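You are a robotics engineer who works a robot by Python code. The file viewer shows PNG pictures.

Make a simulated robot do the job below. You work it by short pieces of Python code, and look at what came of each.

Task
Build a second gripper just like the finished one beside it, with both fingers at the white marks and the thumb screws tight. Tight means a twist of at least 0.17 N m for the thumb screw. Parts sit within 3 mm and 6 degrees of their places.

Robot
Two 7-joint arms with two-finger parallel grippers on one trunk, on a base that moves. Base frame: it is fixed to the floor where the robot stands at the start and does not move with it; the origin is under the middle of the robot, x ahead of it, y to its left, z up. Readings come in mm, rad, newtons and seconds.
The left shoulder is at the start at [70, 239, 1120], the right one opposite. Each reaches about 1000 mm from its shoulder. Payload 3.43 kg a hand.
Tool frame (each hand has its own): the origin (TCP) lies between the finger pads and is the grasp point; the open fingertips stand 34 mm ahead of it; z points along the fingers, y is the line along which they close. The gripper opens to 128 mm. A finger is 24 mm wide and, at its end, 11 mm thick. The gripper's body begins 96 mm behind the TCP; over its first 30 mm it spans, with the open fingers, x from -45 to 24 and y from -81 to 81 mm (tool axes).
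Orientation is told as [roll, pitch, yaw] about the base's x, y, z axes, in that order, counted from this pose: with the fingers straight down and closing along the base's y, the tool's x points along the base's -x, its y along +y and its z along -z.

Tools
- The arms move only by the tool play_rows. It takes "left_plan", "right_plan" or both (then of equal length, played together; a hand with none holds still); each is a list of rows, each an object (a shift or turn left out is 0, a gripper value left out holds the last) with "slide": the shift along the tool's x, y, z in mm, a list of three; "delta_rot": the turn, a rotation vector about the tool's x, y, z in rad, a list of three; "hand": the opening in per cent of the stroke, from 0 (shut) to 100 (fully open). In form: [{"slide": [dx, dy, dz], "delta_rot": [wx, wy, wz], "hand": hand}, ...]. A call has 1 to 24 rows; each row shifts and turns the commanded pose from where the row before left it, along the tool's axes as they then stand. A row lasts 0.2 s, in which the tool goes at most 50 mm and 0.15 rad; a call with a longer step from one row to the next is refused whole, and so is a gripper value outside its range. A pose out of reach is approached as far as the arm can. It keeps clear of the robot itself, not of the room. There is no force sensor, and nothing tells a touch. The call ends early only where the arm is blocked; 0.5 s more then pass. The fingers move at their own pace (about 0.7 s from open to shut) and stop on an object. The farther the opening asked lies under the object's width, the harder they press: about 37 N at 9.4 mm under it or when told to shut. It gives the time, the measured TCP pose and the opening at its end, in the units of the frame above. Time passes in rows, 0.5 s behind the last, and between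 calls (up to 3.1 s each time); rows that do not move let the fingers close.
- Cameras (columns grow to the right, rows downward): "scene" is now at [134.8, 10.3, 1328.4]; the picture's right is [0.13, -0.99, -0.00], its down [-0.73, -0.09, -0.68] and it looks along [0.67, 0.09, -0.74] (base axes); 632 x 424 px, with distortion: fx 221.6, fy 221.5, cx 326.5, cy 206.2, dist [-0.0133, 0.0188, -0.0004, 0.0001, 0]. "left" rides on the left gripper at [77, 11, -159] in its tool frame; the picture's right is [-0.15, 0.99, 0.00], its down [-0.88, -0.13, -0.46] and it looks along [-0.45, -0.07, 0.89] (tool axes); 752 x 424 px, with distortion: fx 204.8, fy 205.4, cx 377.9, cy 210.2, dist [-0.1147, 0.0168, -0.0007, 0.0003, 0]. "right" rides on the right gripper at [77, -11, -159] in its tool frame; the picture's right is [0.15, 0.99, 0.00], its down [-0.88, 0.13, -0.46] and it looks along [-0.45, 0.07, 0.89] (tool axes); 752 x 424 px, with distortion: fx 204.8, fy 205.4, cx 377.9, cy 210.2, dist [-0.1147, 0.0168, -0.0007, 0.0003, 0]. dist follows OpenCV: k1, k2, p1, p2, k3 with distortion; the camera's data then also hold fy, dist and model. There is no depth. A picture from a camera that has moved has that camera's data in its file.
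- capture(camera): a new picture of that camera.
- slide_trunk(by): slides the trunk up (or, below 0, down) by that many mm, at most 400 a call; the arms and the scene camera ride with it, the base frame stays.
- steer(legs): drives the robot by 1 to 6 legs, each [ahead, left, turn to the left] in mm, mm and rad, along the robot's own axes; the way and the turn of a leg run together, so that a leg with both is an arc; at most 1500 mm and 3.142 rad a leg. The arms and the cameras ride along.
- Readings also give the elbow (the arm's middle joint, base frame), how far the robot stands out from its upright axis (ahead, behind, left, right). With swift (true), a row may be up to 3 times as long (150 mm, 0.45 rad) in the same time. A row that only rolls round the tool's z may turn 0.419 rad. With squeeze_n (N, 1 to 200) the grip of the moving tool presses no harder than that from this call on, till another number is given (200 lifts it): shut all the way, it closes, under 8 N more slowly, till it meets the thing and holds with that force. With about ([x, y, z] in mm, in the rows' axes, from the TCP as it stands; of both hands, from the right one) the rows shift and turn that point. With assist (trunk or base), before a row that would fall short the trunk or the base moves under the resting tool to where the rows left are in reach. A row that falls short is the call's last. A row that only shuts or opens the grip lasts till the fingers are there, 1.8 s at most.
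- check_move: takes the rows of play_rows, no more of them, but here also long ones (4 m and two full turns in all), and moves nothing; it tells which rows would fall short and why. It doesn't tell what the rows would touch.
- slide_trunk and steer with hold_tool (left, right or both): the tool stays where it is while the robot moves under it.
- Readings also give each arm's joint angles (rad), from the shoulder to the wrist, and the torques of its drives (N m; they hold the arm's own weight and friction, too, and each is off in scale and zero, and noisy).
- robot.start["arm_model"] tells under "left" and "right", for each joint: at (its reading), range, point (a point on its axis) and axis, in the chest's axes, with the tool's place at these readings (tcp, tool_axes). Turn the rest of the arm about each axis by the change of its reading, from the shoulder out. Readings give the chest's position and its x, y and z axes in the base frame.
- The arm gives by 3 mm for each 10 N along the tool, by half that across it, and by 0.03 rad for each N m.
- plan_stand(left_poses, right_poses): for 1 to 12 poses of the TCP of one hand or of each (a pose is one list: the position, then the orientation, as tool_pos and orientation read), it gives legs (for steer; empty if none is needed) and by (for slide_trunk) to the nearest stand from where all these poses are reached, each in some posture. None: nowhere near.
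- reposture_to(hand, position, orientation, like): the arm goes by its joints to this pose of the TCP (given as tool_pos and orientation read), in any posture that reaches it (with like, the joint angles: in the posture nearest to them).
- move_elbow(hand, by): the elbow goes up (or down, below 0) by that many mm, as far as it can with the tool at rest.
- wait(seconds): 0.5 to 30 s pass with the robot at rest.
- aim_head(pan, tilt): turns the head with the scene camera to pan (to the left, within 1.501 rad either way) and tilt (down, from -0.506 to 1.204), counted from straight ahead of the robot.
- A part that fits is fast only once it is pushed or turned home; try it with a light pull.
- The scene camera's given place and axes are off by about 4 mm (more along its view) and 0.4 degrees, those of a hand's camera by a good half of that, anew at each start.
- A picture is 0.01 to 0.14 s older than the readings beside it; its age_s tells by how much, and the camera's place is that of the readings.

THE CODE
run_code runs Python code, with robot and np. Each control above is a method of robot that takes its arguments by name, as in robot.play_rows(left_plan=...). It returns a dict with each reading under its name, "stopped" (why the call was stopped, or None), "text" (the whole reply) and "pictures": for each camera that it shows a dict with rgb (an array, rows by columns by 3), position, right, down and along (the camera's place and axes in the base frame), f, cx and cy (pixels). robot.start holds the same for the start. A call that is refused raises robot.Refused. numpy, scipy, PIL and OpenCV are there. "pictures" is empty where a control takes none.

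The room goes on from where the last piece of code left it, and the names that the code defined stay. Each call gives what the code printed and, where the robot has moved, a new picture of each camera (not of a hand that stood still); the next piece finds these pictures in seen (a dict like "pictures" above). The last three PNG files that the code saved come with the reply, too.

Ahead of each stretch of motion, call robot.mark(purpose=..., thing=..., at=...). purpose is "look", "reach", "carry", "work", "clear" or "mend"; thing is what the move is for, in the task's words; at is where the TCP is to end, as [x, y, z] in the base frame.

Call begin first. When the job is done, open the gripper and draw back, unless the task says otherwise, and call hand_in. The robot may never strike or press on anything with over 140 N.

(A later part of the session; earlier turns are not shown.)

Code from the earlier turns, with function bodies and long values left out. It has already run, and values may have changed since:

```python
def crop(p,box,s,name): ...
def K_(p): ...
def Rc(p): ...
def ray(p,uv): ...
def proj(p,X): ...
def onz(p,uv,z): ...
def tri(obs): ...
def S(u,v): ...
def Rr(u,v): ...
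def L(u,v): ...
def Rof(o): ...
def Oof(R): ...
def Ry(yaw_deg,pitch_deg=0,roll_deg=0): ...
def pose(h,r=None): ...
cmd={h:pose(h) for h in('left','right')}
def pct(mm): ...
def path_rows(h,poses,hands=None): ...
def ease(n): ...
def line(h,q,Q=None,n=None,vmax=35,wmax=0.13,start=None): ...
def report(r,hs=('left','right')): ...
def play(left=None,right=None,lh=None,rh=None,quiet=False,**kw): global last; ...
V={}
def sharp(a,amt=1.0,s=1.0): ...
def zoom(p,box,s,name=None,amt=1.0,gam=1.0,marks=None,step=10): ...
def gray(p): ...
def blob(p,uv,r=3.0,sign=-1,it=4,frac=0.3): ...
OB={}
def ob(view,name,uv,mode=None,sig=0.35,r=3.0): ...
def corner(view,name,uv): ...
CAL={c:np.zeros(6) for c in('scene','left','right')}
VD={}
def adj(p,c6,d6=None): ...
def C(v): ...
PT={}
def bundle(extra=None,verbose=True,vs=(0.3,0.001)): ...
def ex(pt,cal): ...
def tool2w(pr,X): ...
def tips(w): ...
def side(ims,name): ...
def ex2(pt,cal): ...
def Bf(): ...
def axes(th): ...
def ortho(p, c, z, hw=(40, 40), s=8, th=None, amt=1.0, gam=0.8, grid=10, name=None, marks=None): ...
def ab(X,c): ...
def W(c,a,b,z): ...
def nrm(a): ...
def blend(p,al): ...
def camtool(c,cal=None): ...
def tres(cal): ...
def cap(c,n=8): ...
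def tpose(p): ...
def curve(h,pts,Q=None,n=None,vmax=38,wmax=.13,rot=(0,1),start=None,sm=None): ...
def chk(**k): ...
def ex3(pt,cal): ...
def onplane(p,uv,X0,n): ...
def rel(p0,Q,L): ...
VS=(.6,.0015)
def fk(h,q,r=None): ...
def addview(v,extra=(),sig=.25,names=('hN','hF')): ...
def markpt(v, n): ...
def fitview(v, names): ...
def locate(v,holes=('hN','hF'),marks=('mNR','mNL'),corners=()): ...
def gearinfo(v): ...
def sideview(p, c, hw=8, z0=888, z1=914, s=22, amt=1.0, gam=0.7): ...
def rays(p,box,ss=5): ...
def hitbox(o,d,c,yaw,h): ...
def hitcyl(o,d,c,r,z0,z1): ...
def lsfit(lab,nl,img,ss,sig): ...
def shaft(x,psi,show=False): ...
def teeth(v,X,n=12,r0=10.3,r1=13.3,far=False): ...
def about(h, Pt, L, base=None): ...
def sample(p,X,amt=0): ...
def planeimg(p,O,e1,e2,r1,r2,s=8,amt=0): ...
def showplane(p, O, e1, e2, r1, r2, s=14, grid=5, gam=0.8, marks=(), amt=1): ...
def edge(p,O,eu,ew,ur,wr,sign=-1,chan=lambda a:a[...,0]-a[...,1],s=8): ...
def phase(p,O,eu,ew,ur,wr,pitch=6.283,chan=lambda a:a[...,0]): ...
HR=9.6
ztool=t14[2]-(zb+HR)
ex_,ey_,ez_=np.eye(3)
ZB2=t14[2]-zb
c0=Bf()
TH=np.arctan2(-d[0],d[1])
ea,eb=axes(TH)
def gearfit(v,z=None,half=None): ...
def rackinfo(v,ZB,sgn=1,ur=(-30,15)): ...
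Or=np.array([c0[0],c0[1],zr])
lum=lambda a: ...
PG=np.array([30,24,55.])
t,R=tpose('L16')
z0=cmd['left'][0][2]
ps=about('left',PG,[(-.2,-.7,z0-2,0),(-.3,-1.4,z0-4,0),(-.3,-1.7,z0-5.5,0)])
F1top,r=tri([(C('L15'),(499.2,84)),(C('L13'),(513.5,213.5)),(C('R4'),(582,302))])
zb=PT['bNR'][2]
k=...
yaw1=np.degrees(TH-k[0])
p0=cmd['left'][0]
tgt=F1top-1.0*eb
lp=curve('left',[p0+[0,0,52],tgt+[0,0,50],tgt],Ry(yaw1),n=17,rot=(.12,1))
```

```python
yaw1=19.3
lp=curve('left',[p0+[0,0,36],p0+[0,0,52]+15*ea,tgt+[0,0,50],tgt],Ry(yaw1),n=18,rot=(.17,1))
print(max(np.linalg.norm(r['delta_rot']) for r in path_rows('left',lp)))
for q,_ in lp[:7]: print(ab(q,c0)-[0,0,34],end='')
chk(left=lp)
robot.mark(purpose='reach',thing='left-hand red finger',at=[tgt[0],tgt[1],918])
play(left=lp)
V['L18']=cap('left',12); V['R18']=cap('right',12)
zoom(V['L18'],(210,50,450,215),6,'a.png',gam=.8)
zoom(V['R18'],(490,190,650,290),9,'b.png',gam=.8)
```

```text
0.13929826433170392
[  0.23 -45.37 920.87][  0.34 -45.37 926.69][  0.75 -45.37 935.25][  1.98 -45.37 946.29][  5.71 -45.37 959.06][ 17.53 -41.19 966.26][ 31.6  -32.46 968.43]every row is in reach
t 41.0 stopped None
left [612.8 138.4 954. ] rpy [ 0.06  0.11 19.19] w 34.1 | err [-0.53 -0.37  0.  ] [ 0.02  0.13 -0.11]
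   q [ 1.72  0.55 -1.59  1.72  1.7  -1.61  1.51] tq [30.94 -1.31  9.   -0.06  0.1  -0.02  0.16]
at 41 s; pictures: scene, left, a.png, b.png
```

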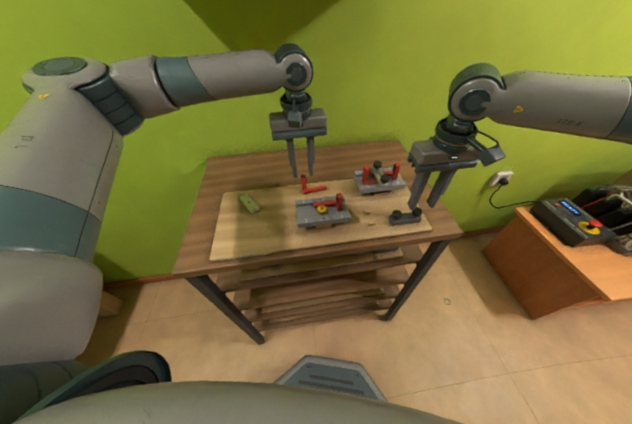

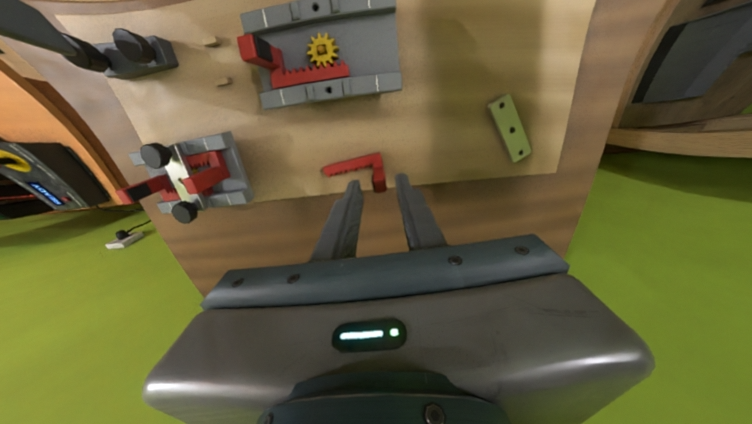

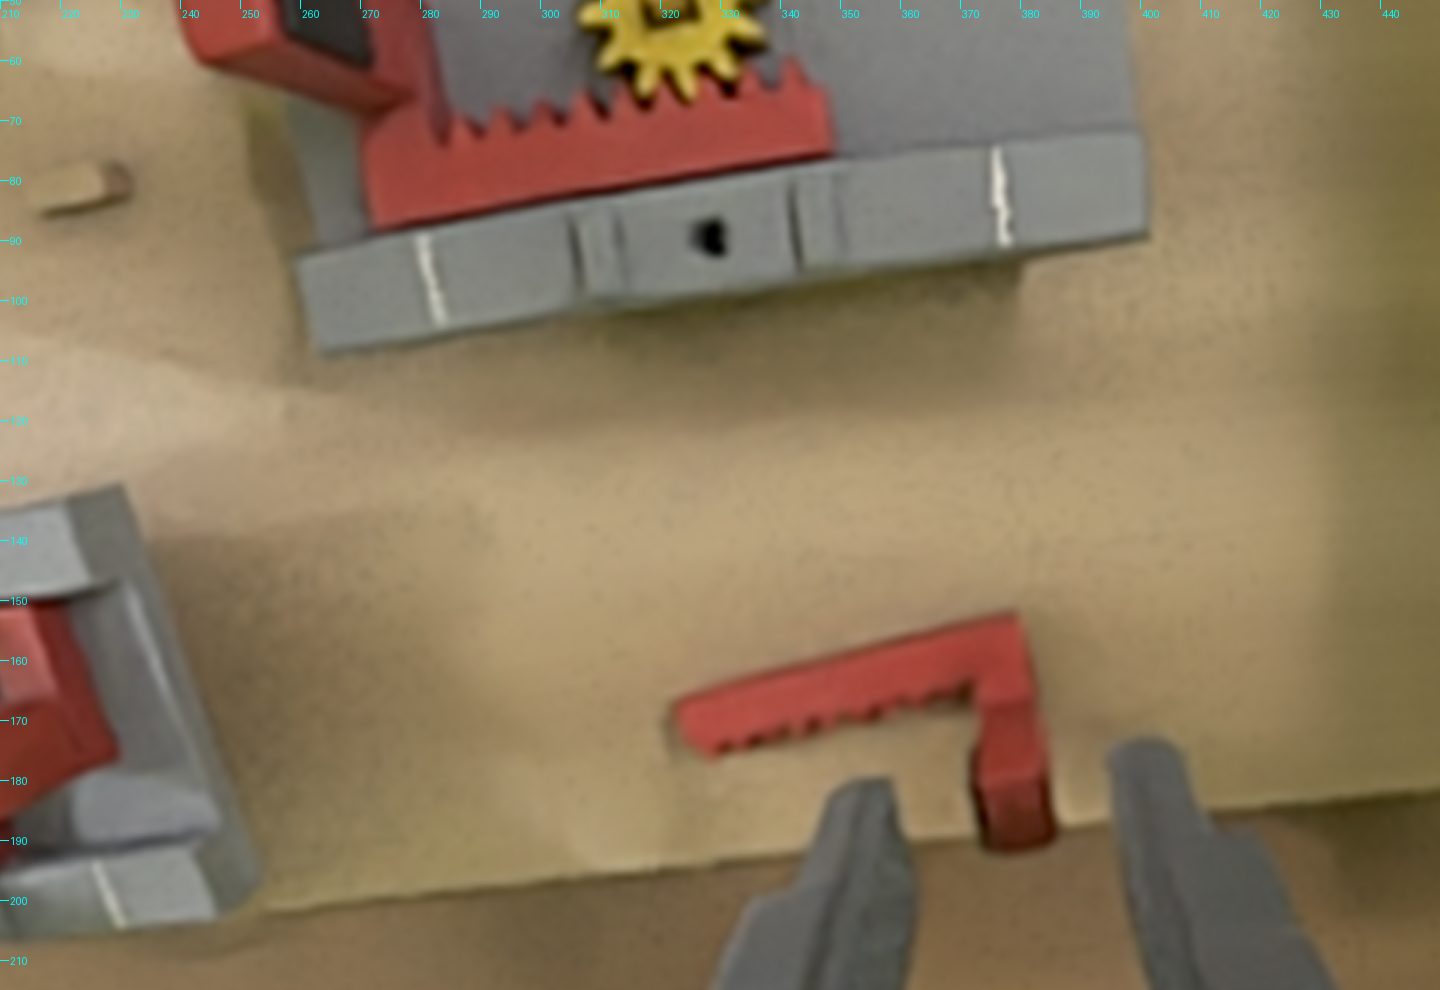

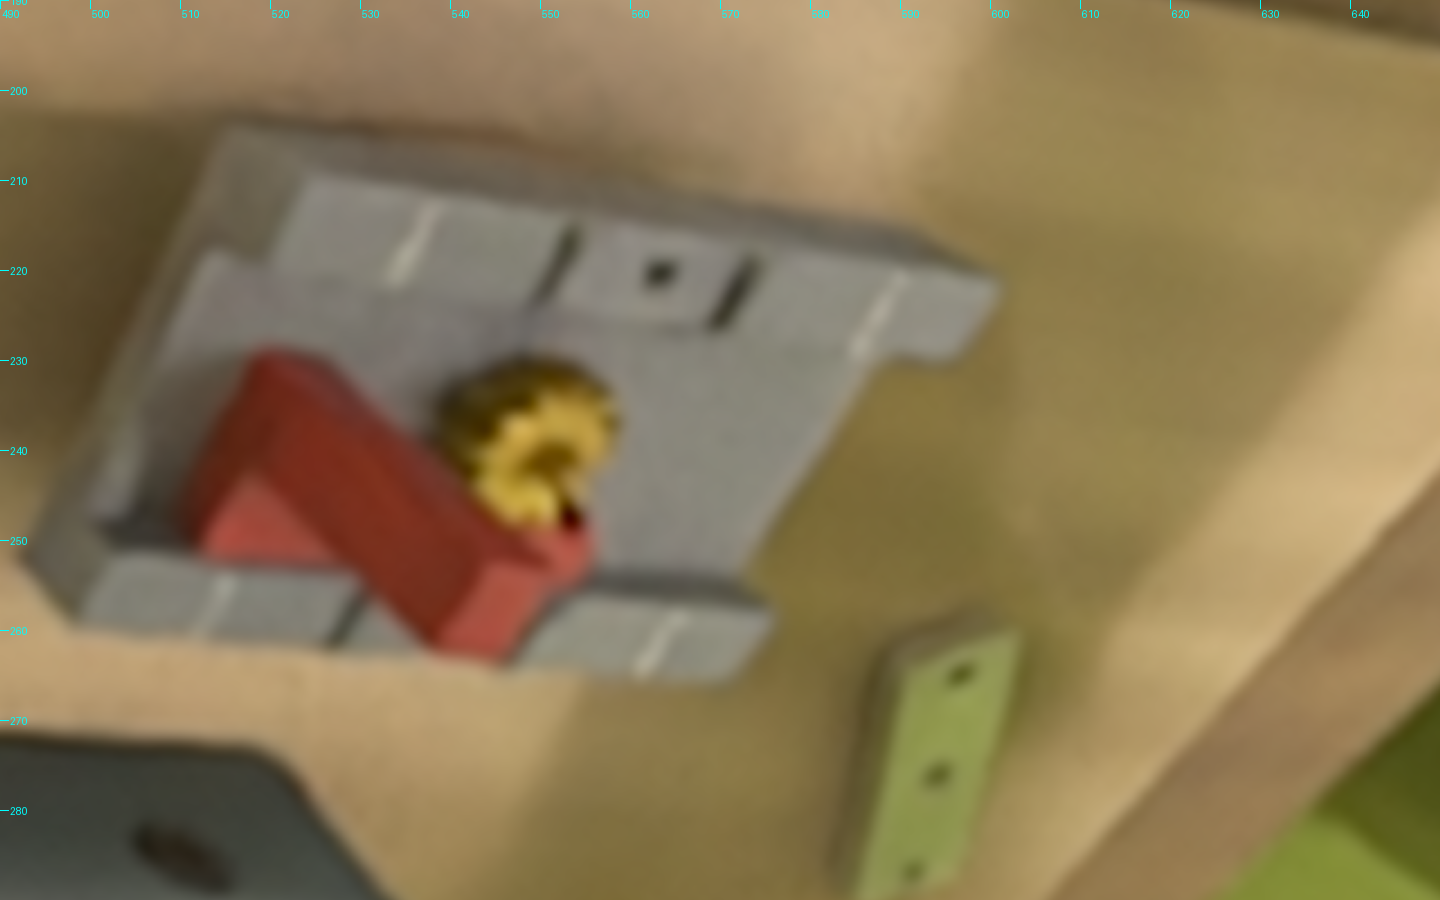

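```python
locate('L18',('hN','hF','cN','cM','cF'),('mFR','mFL'))
s=bundle(ex3,False,VS); c0=Bf(); zr=np.mean([PT[n][2] for n in('mNR','mNL','mFR','mFL')]); zb=PT['bNR'][2]; Or=np.array([c0[0],c0[1],zr])
d=PT['mNL']+PT['mFL']-PT['mNR']-PT['mFR']; TH=np.arctan2(-d[0],d[1]); ea,eb=axes(TH); print(s.cost,c0,zr,zb,np.degrees(TH),VD['L18'],CAL['left']*[1,1,1,1e3,1e3,1e3])
F1top,r=tri([(C('L15'),(499.2,84)),(C('L13'),(513.5,213.5)),(C('R4'),(582,302)),(C('L18'),(379.5,185.3))]); print(F1top,r)
k,sd,u,w=edge(C('L18'),np.array([F1top[0],F1top[1],zb]),-eb,-ea,(0,58),(17,31)); print(np.degrees(TH-k[0]),np.polyval(k,0),sd)
showplane(C('L18'),np.array([F1top[0],F1top[1],zb+HR]),-ea,-eb,(-25,35),(-15,75),16).save('a.png')
showplane(C('L18'),Or,-ea,-eb,(-42,42),(-68,68),11).save('b.png')
print(gearfit('L18'))
zoom(V['L18'],(110,125,260,230),9,'c.png',gam=.8)
```

```text
L18 fit [-0.61 -0.8   0.5  -0.34  1.34  0.4 ] {'hN': [0.1, -0.1], 'hF': [-0.2, -0.0], 'cN': [-0.2, 0.1], 'cM': [-0.3, -0.0], 'cF': [0.0, 0.1], 'mFR': [0.2, 0.3], 'mFL': [-0.0, -0.5]}
110.55193807097245 [501.74  68.11 902.82] 903.7097057187477 858.9164340777231 16.525786637761577 [-0.53 -0.52  0.51 -0.    0.    0.  ] [ 0.23  1.99  4.24  4.25 -1.07 -2.26]
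[613.05 139.73 909.81] [[-1.0, -0.0], [0.3, 0.1], [-0.1, 0.1], [-0.0, 0.3]]
22.6233960483773 23.139271390979978 0.360545427741813
[ 0.02 -0.01  2.19  9.85 13.48  7.11]
at 41 s; pictures: a.png, b.png, c.png
```

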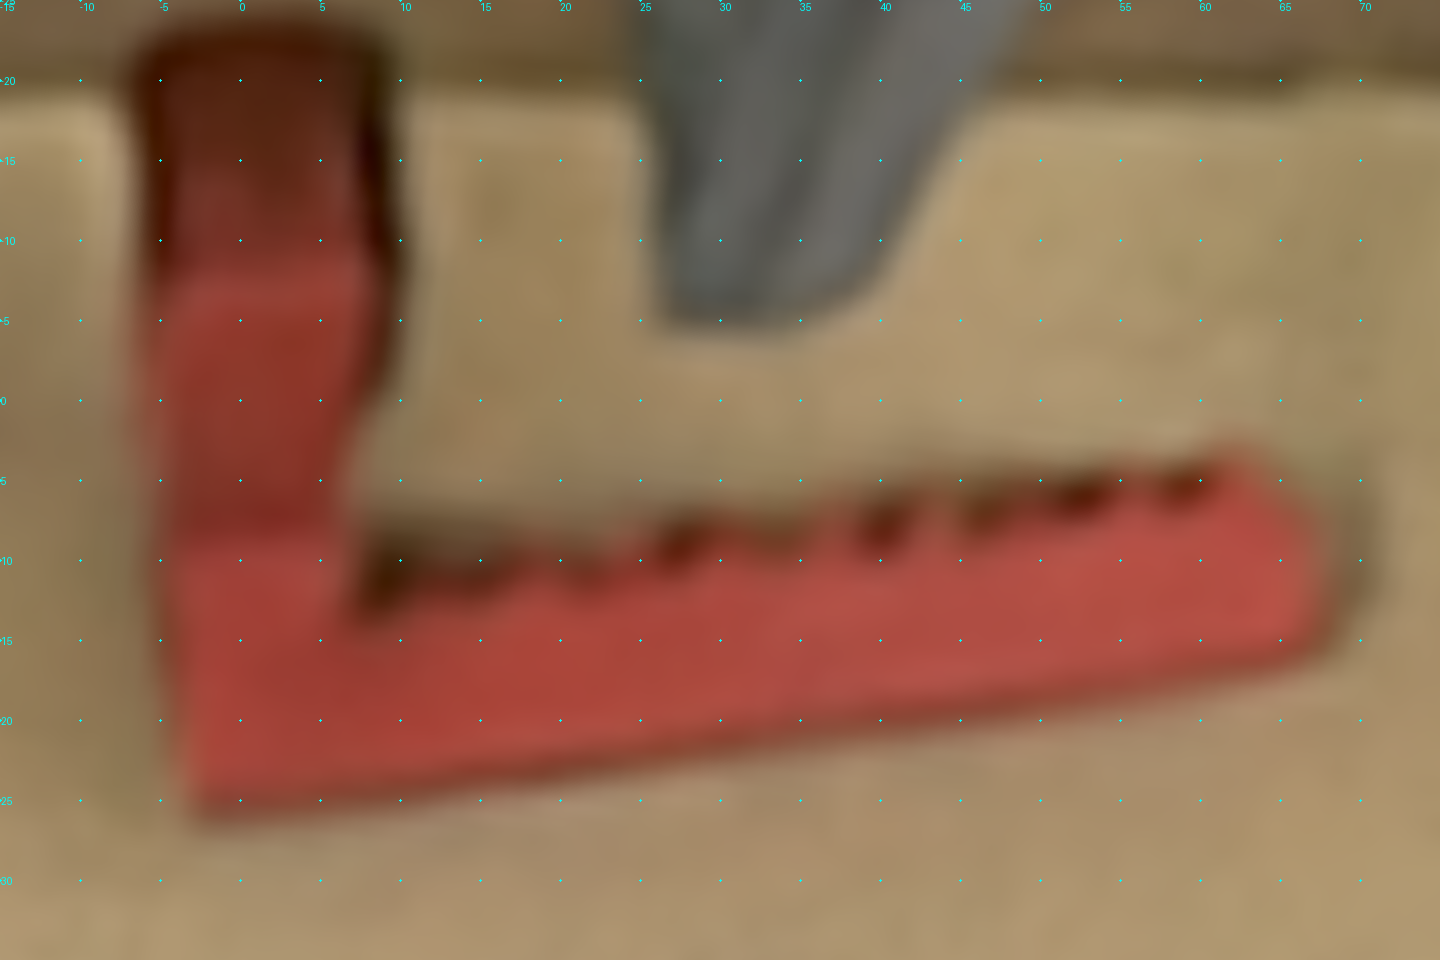

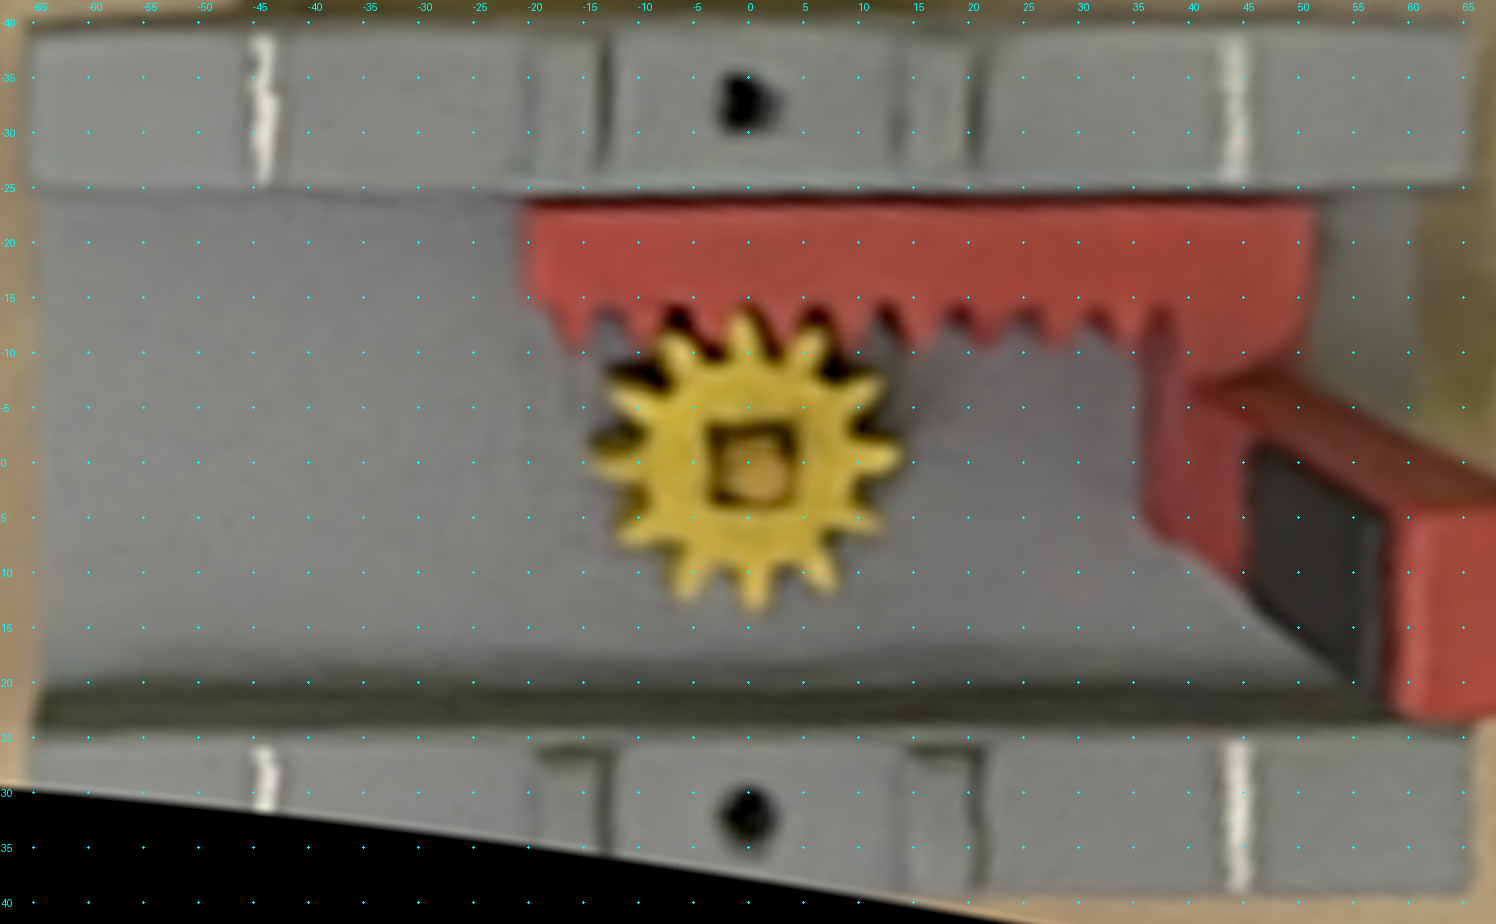

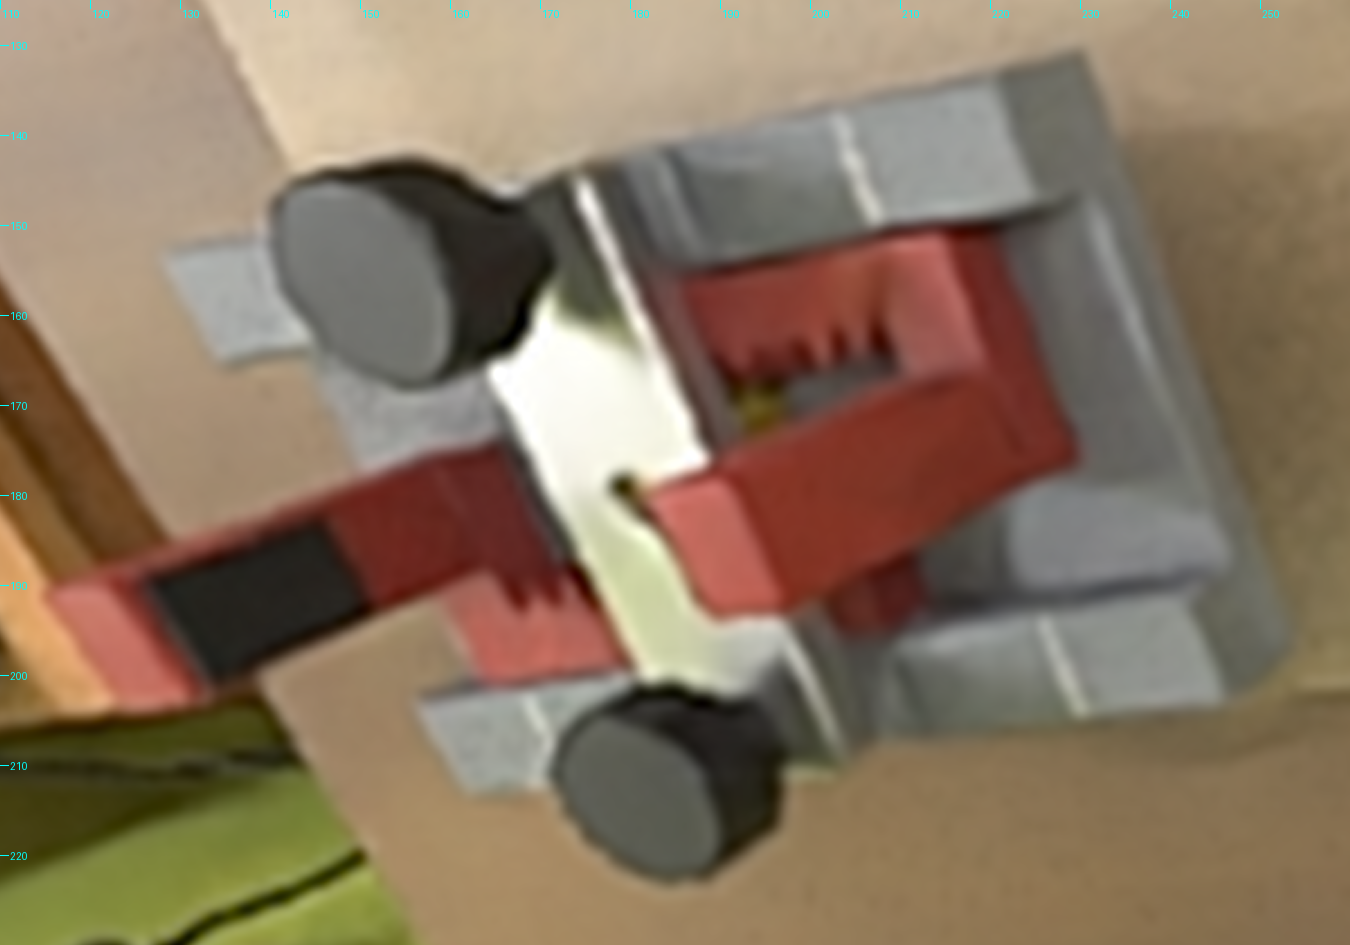

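```python
e1a,e1b=axes(np.radians(24)); g=F1top-1.1*e1b+0.3*e1a; g[2]=918
ps=line('left',g,Ry(24.1),n=4)
play(left=ps+[ps[-1]]*2,lh=[None]*5+[0],squeeze_n=20)
V['L19']=cap('left',12)
locate('L19',('hF','cN','cM','cF'),('mFR','mFL'))
t19,R19=tpose('L19'); print(t19,np.degrees(Oof(R19))); ZB1=t19[2]-zb; print(ZB1)
ct=camtool('left'); ct['f32']=V['L19']['f32']
k,sd,u,w=edge(ct,np.array([0,0,ZB1]),-ey_,ex_,(-3,58),(19,29)); print('bottom back edge',np.degrees(k[0]),np.polyval(k,[0,44]),sd)
O=np.array([0,0,ZB1-HR])
ph,am=phase(ct,O,-ey_,ex_,(24,61.7),(11.5,13.5)); print('gap',ph+6.283*round((43-ph)/6.283),am)
showplane(ct,O,ex_,-ey_,(-25,32),(-15,72),16).save('a.png')
```

```text
t 43.8 stopped None
left [612.2 138.2 918.1] rpy [ 0.34 -0.29 24.12] w 13.2 | err [-1.57 -0.64  0.1 ] [ 0.43 -0.12  0.02]
   q [ 1.67  0.55 -1.61  1.74  1.64 -1.57  1.6 ] tq [31.05  0.35  9.11  0.6  -0.02 -0.01  0.25]
L19 fit [-0.36  0.57  0.19  0.31  0.6   0.48] {'hF': [-0.2, 0.3], 'cN': [0.1, -0.1], 'cM': [-0.3, -0.1], 'cF': [0.1, -0.1], 'mFR': [-0.0, -0.3], 'mFL': [0.2, 0.2]}
[613.64 138.05 917.88] [ 0.3  -0.23 24.09]
58.96510285571003
bottom back edge 0.06059141037683037 [22.78 22.83] 0.17138129115464934
gap 44.30412705592411 9.035576632106139
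at 44 s; pictures: scene, left, a.png
```

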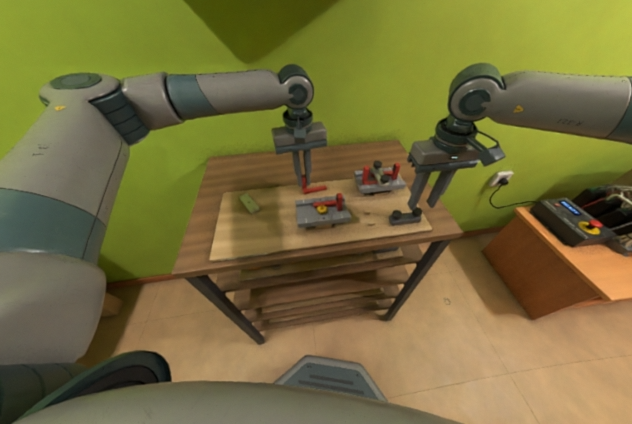

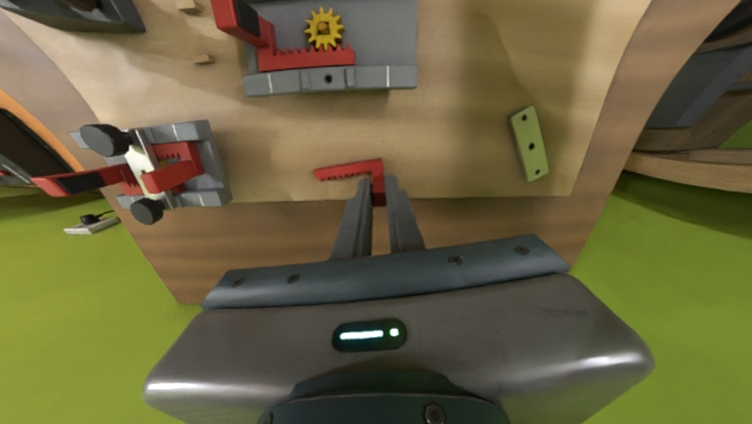

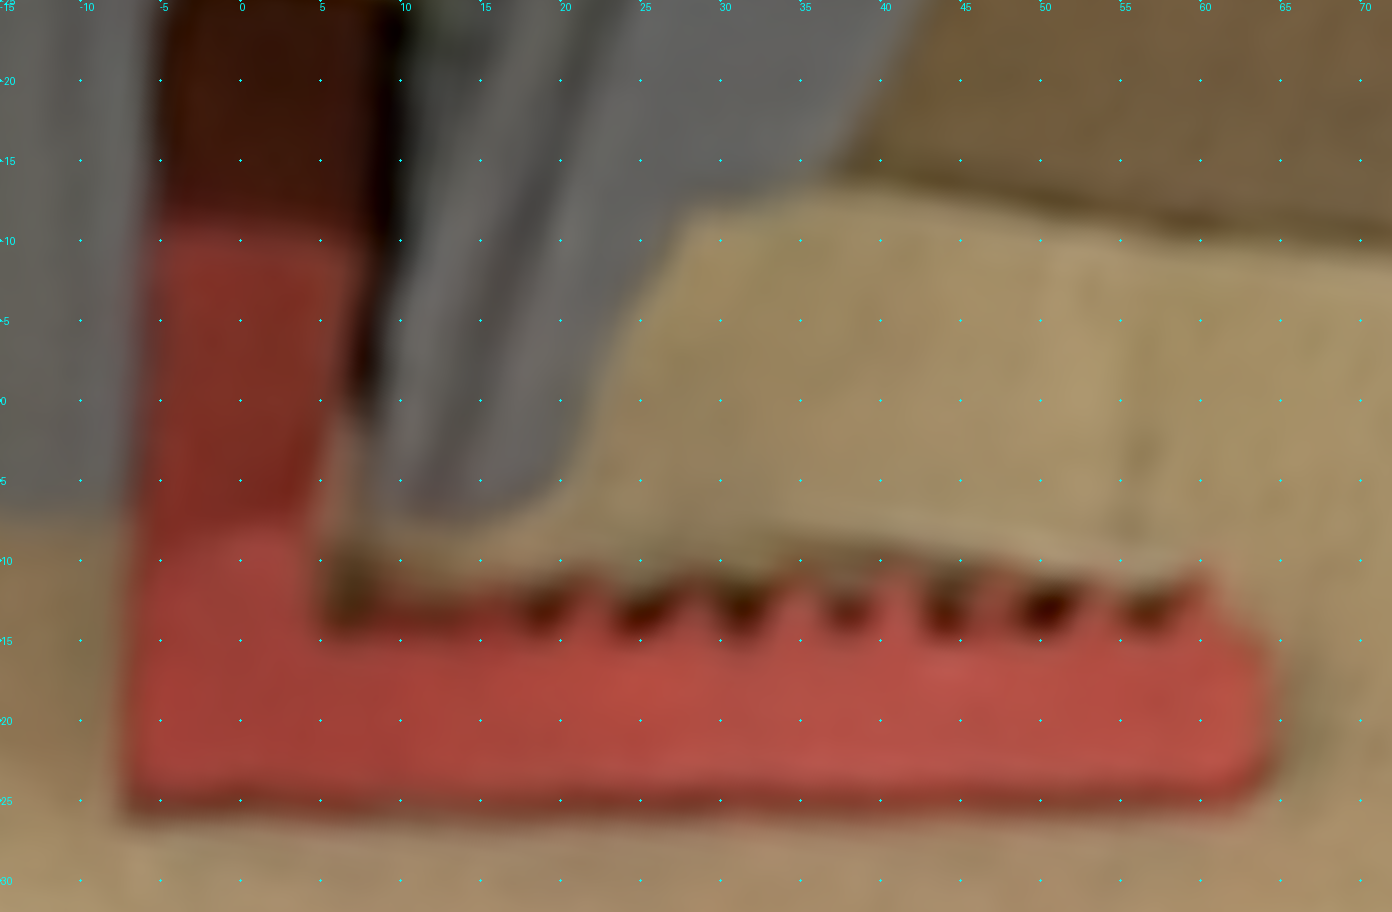

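```python
Q=Ry(np.degrees(TH)); tgt=W(c0,0.2,44.0,zr+3.5+ZB1); p0=cmd['left'][0]
lp=curve('left',[p0+[0,0,72]+6*eb,tgt+[0,0,28],tgt],Q,n=13,rot=(.15,.7))
for q,_ in lp: print(ab(q,c0)-[0,0,ZB1],end='')
chk(left=lp)
robot.mark(purpose='carry',thing='left-hand red finger',at=tgt.tolist())
play(left=lp)
def rack1(v):
    t,R=tpose(v); print(v,'tcp',ab(t,c0),np.degrees(Oof(R)),'yaw err %.2f'%np.degrees(Oof(R)[2]-TH))
    print('  gap',ab(t+R@[13,-44.2,ZB1-HR],c0),'bottom back heel/gear/tip',[ab(t+R@[24,y,ZB1],c0) for y in(7,-44,-64)])
V['L20']=cap('left',12); V['R20']=cap('right',12)
locate('L20',('hN','cN','cM'),('mNR','mNL','mFR'),('bNL',)); rack1('L20')
showplane(C('L20'),Or,-ea,-eb,(-42,42),(-68,68),11).save('a.png')
zoom(V['R20'],(490,190,650,290),9,'b.png',gam=.8)
```

```text
[127.46  36.29 863.15][126.96  37.02 871.89][125.04  38.12 884.72][119.92  39.5  900.44][109.08  40.96 916.28][ 91.64  42.15 927.74][ 70.68  42.84 932.68][ 49.66  43.2  933.19][ 30.4   43.51 931.51][ 14.46  43.77 926.98][  4.13  43.94 919.26][  0.57  43.99 911.32][  0.2   44.   907.21]every row is in reach
t 46.9 stopped None
left [489.3 108.9 967.2] rpy [ 0.34  0.17 16.62] w 13.2 | err [-0.12 -1.45  1.03] [0.28 0.26 0.09]
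   q [ 1.76  0.57 -1.56  2.1   1.77 -1.59  1.83] tq [26.8  -0.16  8.35  0.    0.01  0.07  0.17]
L20 fit [ 0.18  0.08  0.28 -0.51 -0.31  1.22] {'hN': [-0.0, -0.0], 'cN': [-0.0, -0.3], 'cM': [-0.1, -0.3], 'mNR': [0.1, 0.1], 'mNL': [0.1, 0.4], 'mFR': [-0.2, -0.1], 'bNL': [0.1, -0.5]}
L20 tcp [  0.11  42.27 966.72] [ 0.37  0.22 16.67] yaw err 0.14
  gap [-12.97  -1.64 917.13] bottom back heel/gear/tip [array([-24.13,  49.59, 907.9 ]), array([-24.01,  -1.4 , 907.57]), array([-23.96, -21.4 , 907.44])]
at 47 s; pictures: scene, left, a.png, b.png
```

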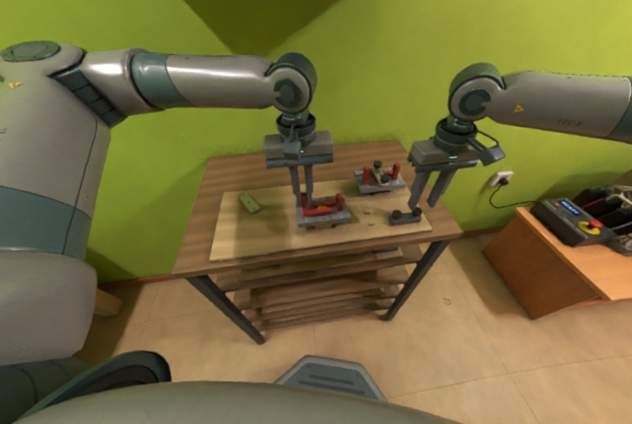

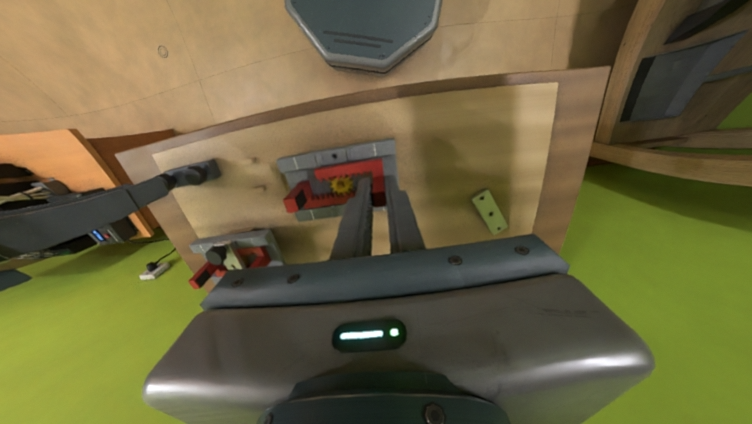

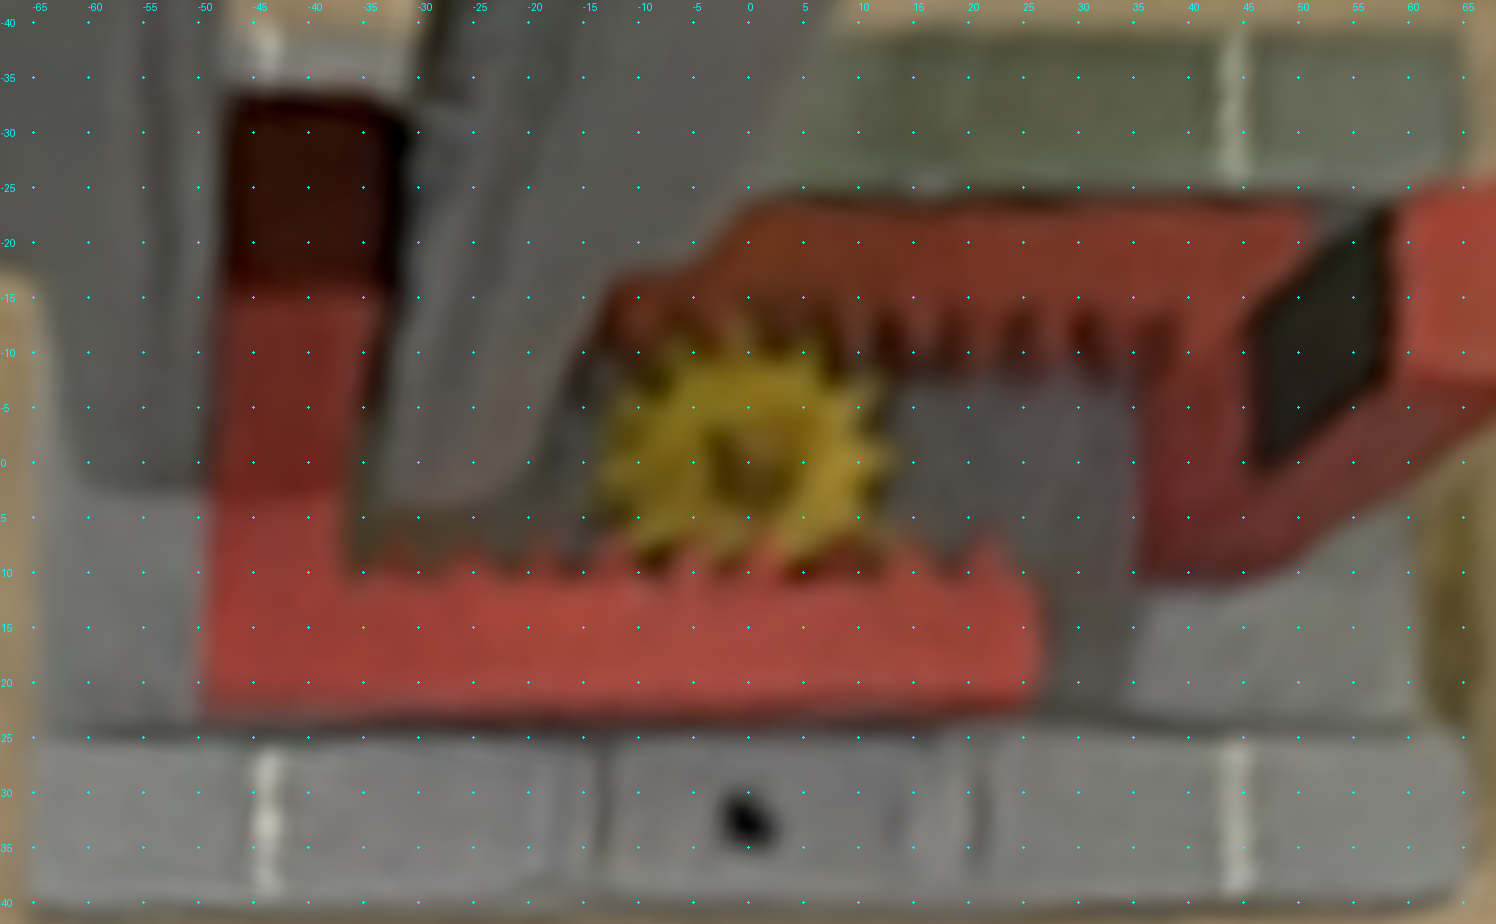

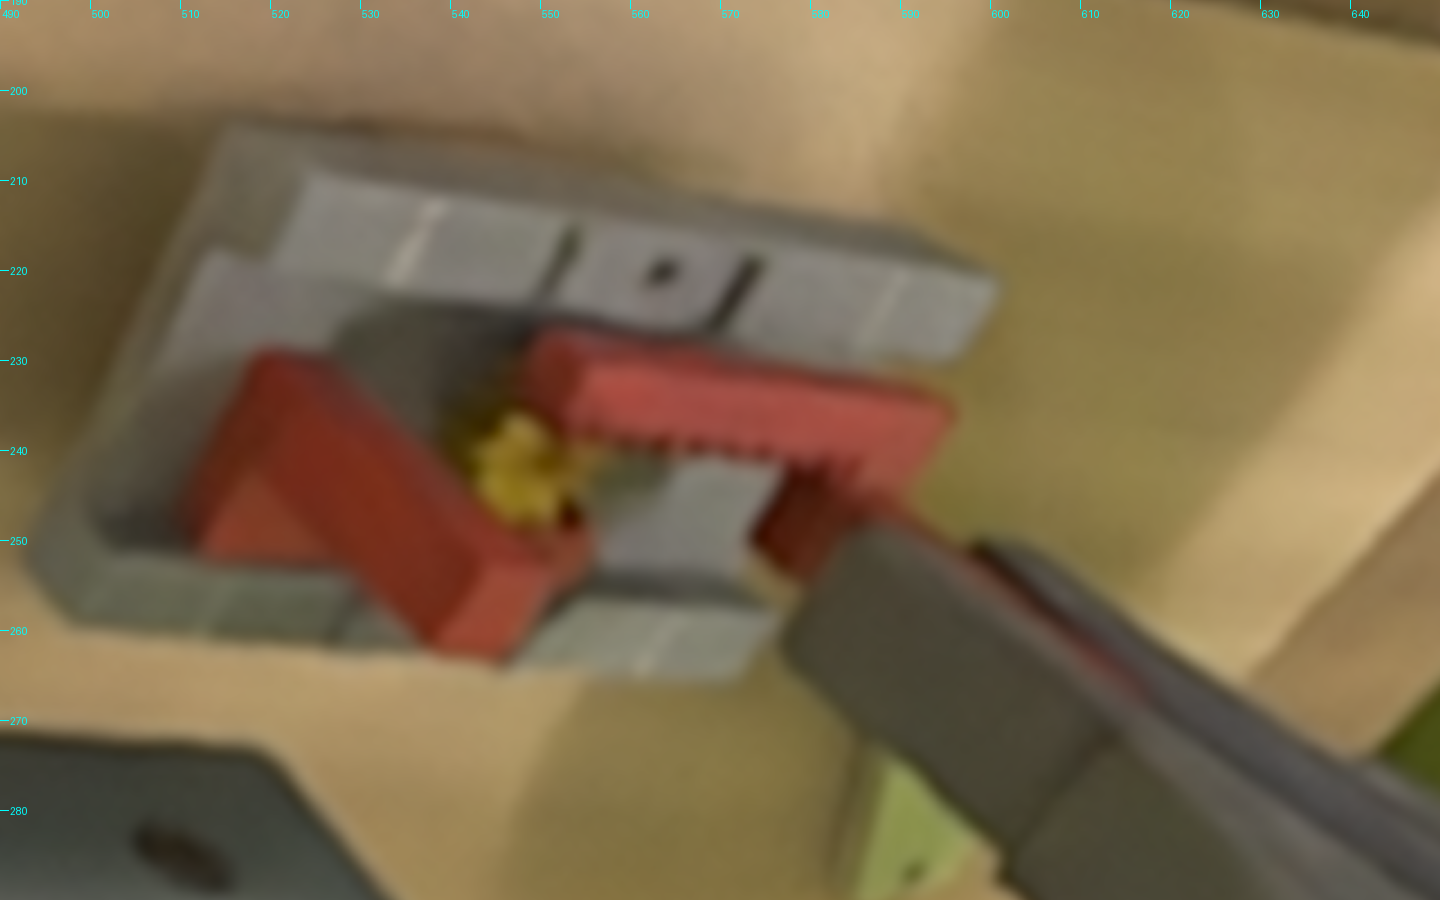

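```python
P1=np.array([24,-30,55.]); z0=cmd['left'][0][2]
robot.mark(purpose='carry',thing='left-hand red finger into the mesh',at=(cmd['left'][0]-[0,0,15]).tolist())
play(left=about('left',P1,[(0,.3,z0-1,-.05),(0,.4,z0-2.2,-.1)]))
V['L21']=cap('left',12)
locate('L21',('hN','cN','cM'),('mNR','mNL','mFR'),('bNL',)); rack1('L21')
```

```text
t 47.9 stopped None
left [488.6 109.7 963.4] rpy [ 0.34  0.17 16.62] w 13.2 | err [-0.77 -1.01 -0.57] [0.28 0.26 0.19]
   q [ 1.76  0.57 -1.56  2.11  1.76 -1.59  1.83] tq [26.86 -1.25  8.18  0.18  0.    0.07  0.23]
L21 fit [ 0.25  0.07  0.18  0.26 -0.45  0.09] {'hN': [-0.1, 0.1], 'cN': [0.1, 0.4], 'cM': [-0.2, -0.2], 'mNR': [0.2, -0.1], 'mNL': [-0.0, -0.2], 'mFR': [0.0, 0.1], 'bNL': [-0.0, -0.2]}
L21 tcp [ -0.37  42.75 963.98] [ 0.37  0.16 16.71] yaw err 0.18
  gap [-13.37  -1.17 914.37] bottom back heel/gear/tip [array([-24.56,  50.06, 905.13]), array([-24.4 ,  -0.94, 904.8 ]), array([-24.33, -20.94, 904.67])]
at 48 s; pictures: scene
```

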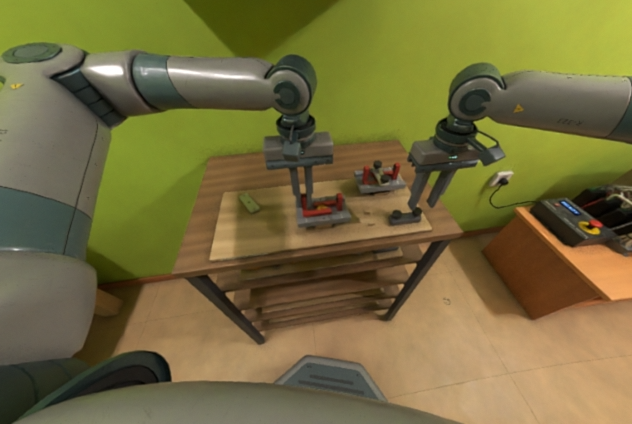

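```python
z0=cmd['left'][0][2]
play(left=about('left',P1,[(.45,.55,z0-.2,-.1),(.45,.55,z0-1.5,-.15),(.45,.55,z0-3.5,-.15),(.45,.55,z0-6,-.15)]))
V['L22']=cap('left',12); V['R22']=cap('right',12)
locate('L22',('hN','cN','cM'),('mNR','mNL','mFR'),('bNL',)); rack1('L22')
showplane(C('L22'),Or,-ea,-eb,(-42,42),(-68,68),11).save('a.png')
zoom(V['R22'],(490,190,650,290),9,'b.png',gam=.8)
```

```text
t 48.9 stopped None
left [488.9 110.1 960.2] rpy [-0.06 -0.23 16.27] w 13.2 | err [-0.84 -1.23  2.23] [ 0.01 -0.24 -0.  ]
   q [ 1.75  0.58 -1.56  2.12  1.75 -1.58  1.82] tq [24.25 -0.77  6.8   0.24  0.53 -0.01  0.07]
L22 fit [ 0.09  0.05  0.23 -0.18  0.01 -0.2 ] {'hN': [-0.1, 0.1], 'cN': [-0.1, -0.2], 'cM': [-0.1, 0.0], 'mNR': [0.1, -0.2], 'mNL': [0.2, 0.3], 'mFR': [-0.1, -0.1], 'bNL': [0.0, -0.4]}
L22 tcp [ -0.08  43.99 960.3 ] [-0.09 -0.2  16.27] yaw err -0.25
  gap [-13.1   -0.24 910.96] bottom back heel/gear/tip [array([-23.84,  51.  , 901.24]), array([-24.07,  -0.  , 901.32]), array([-24.16, -20.  , 901.35])]
at 49 s; pictures: scene, left, a.png, b.png
```

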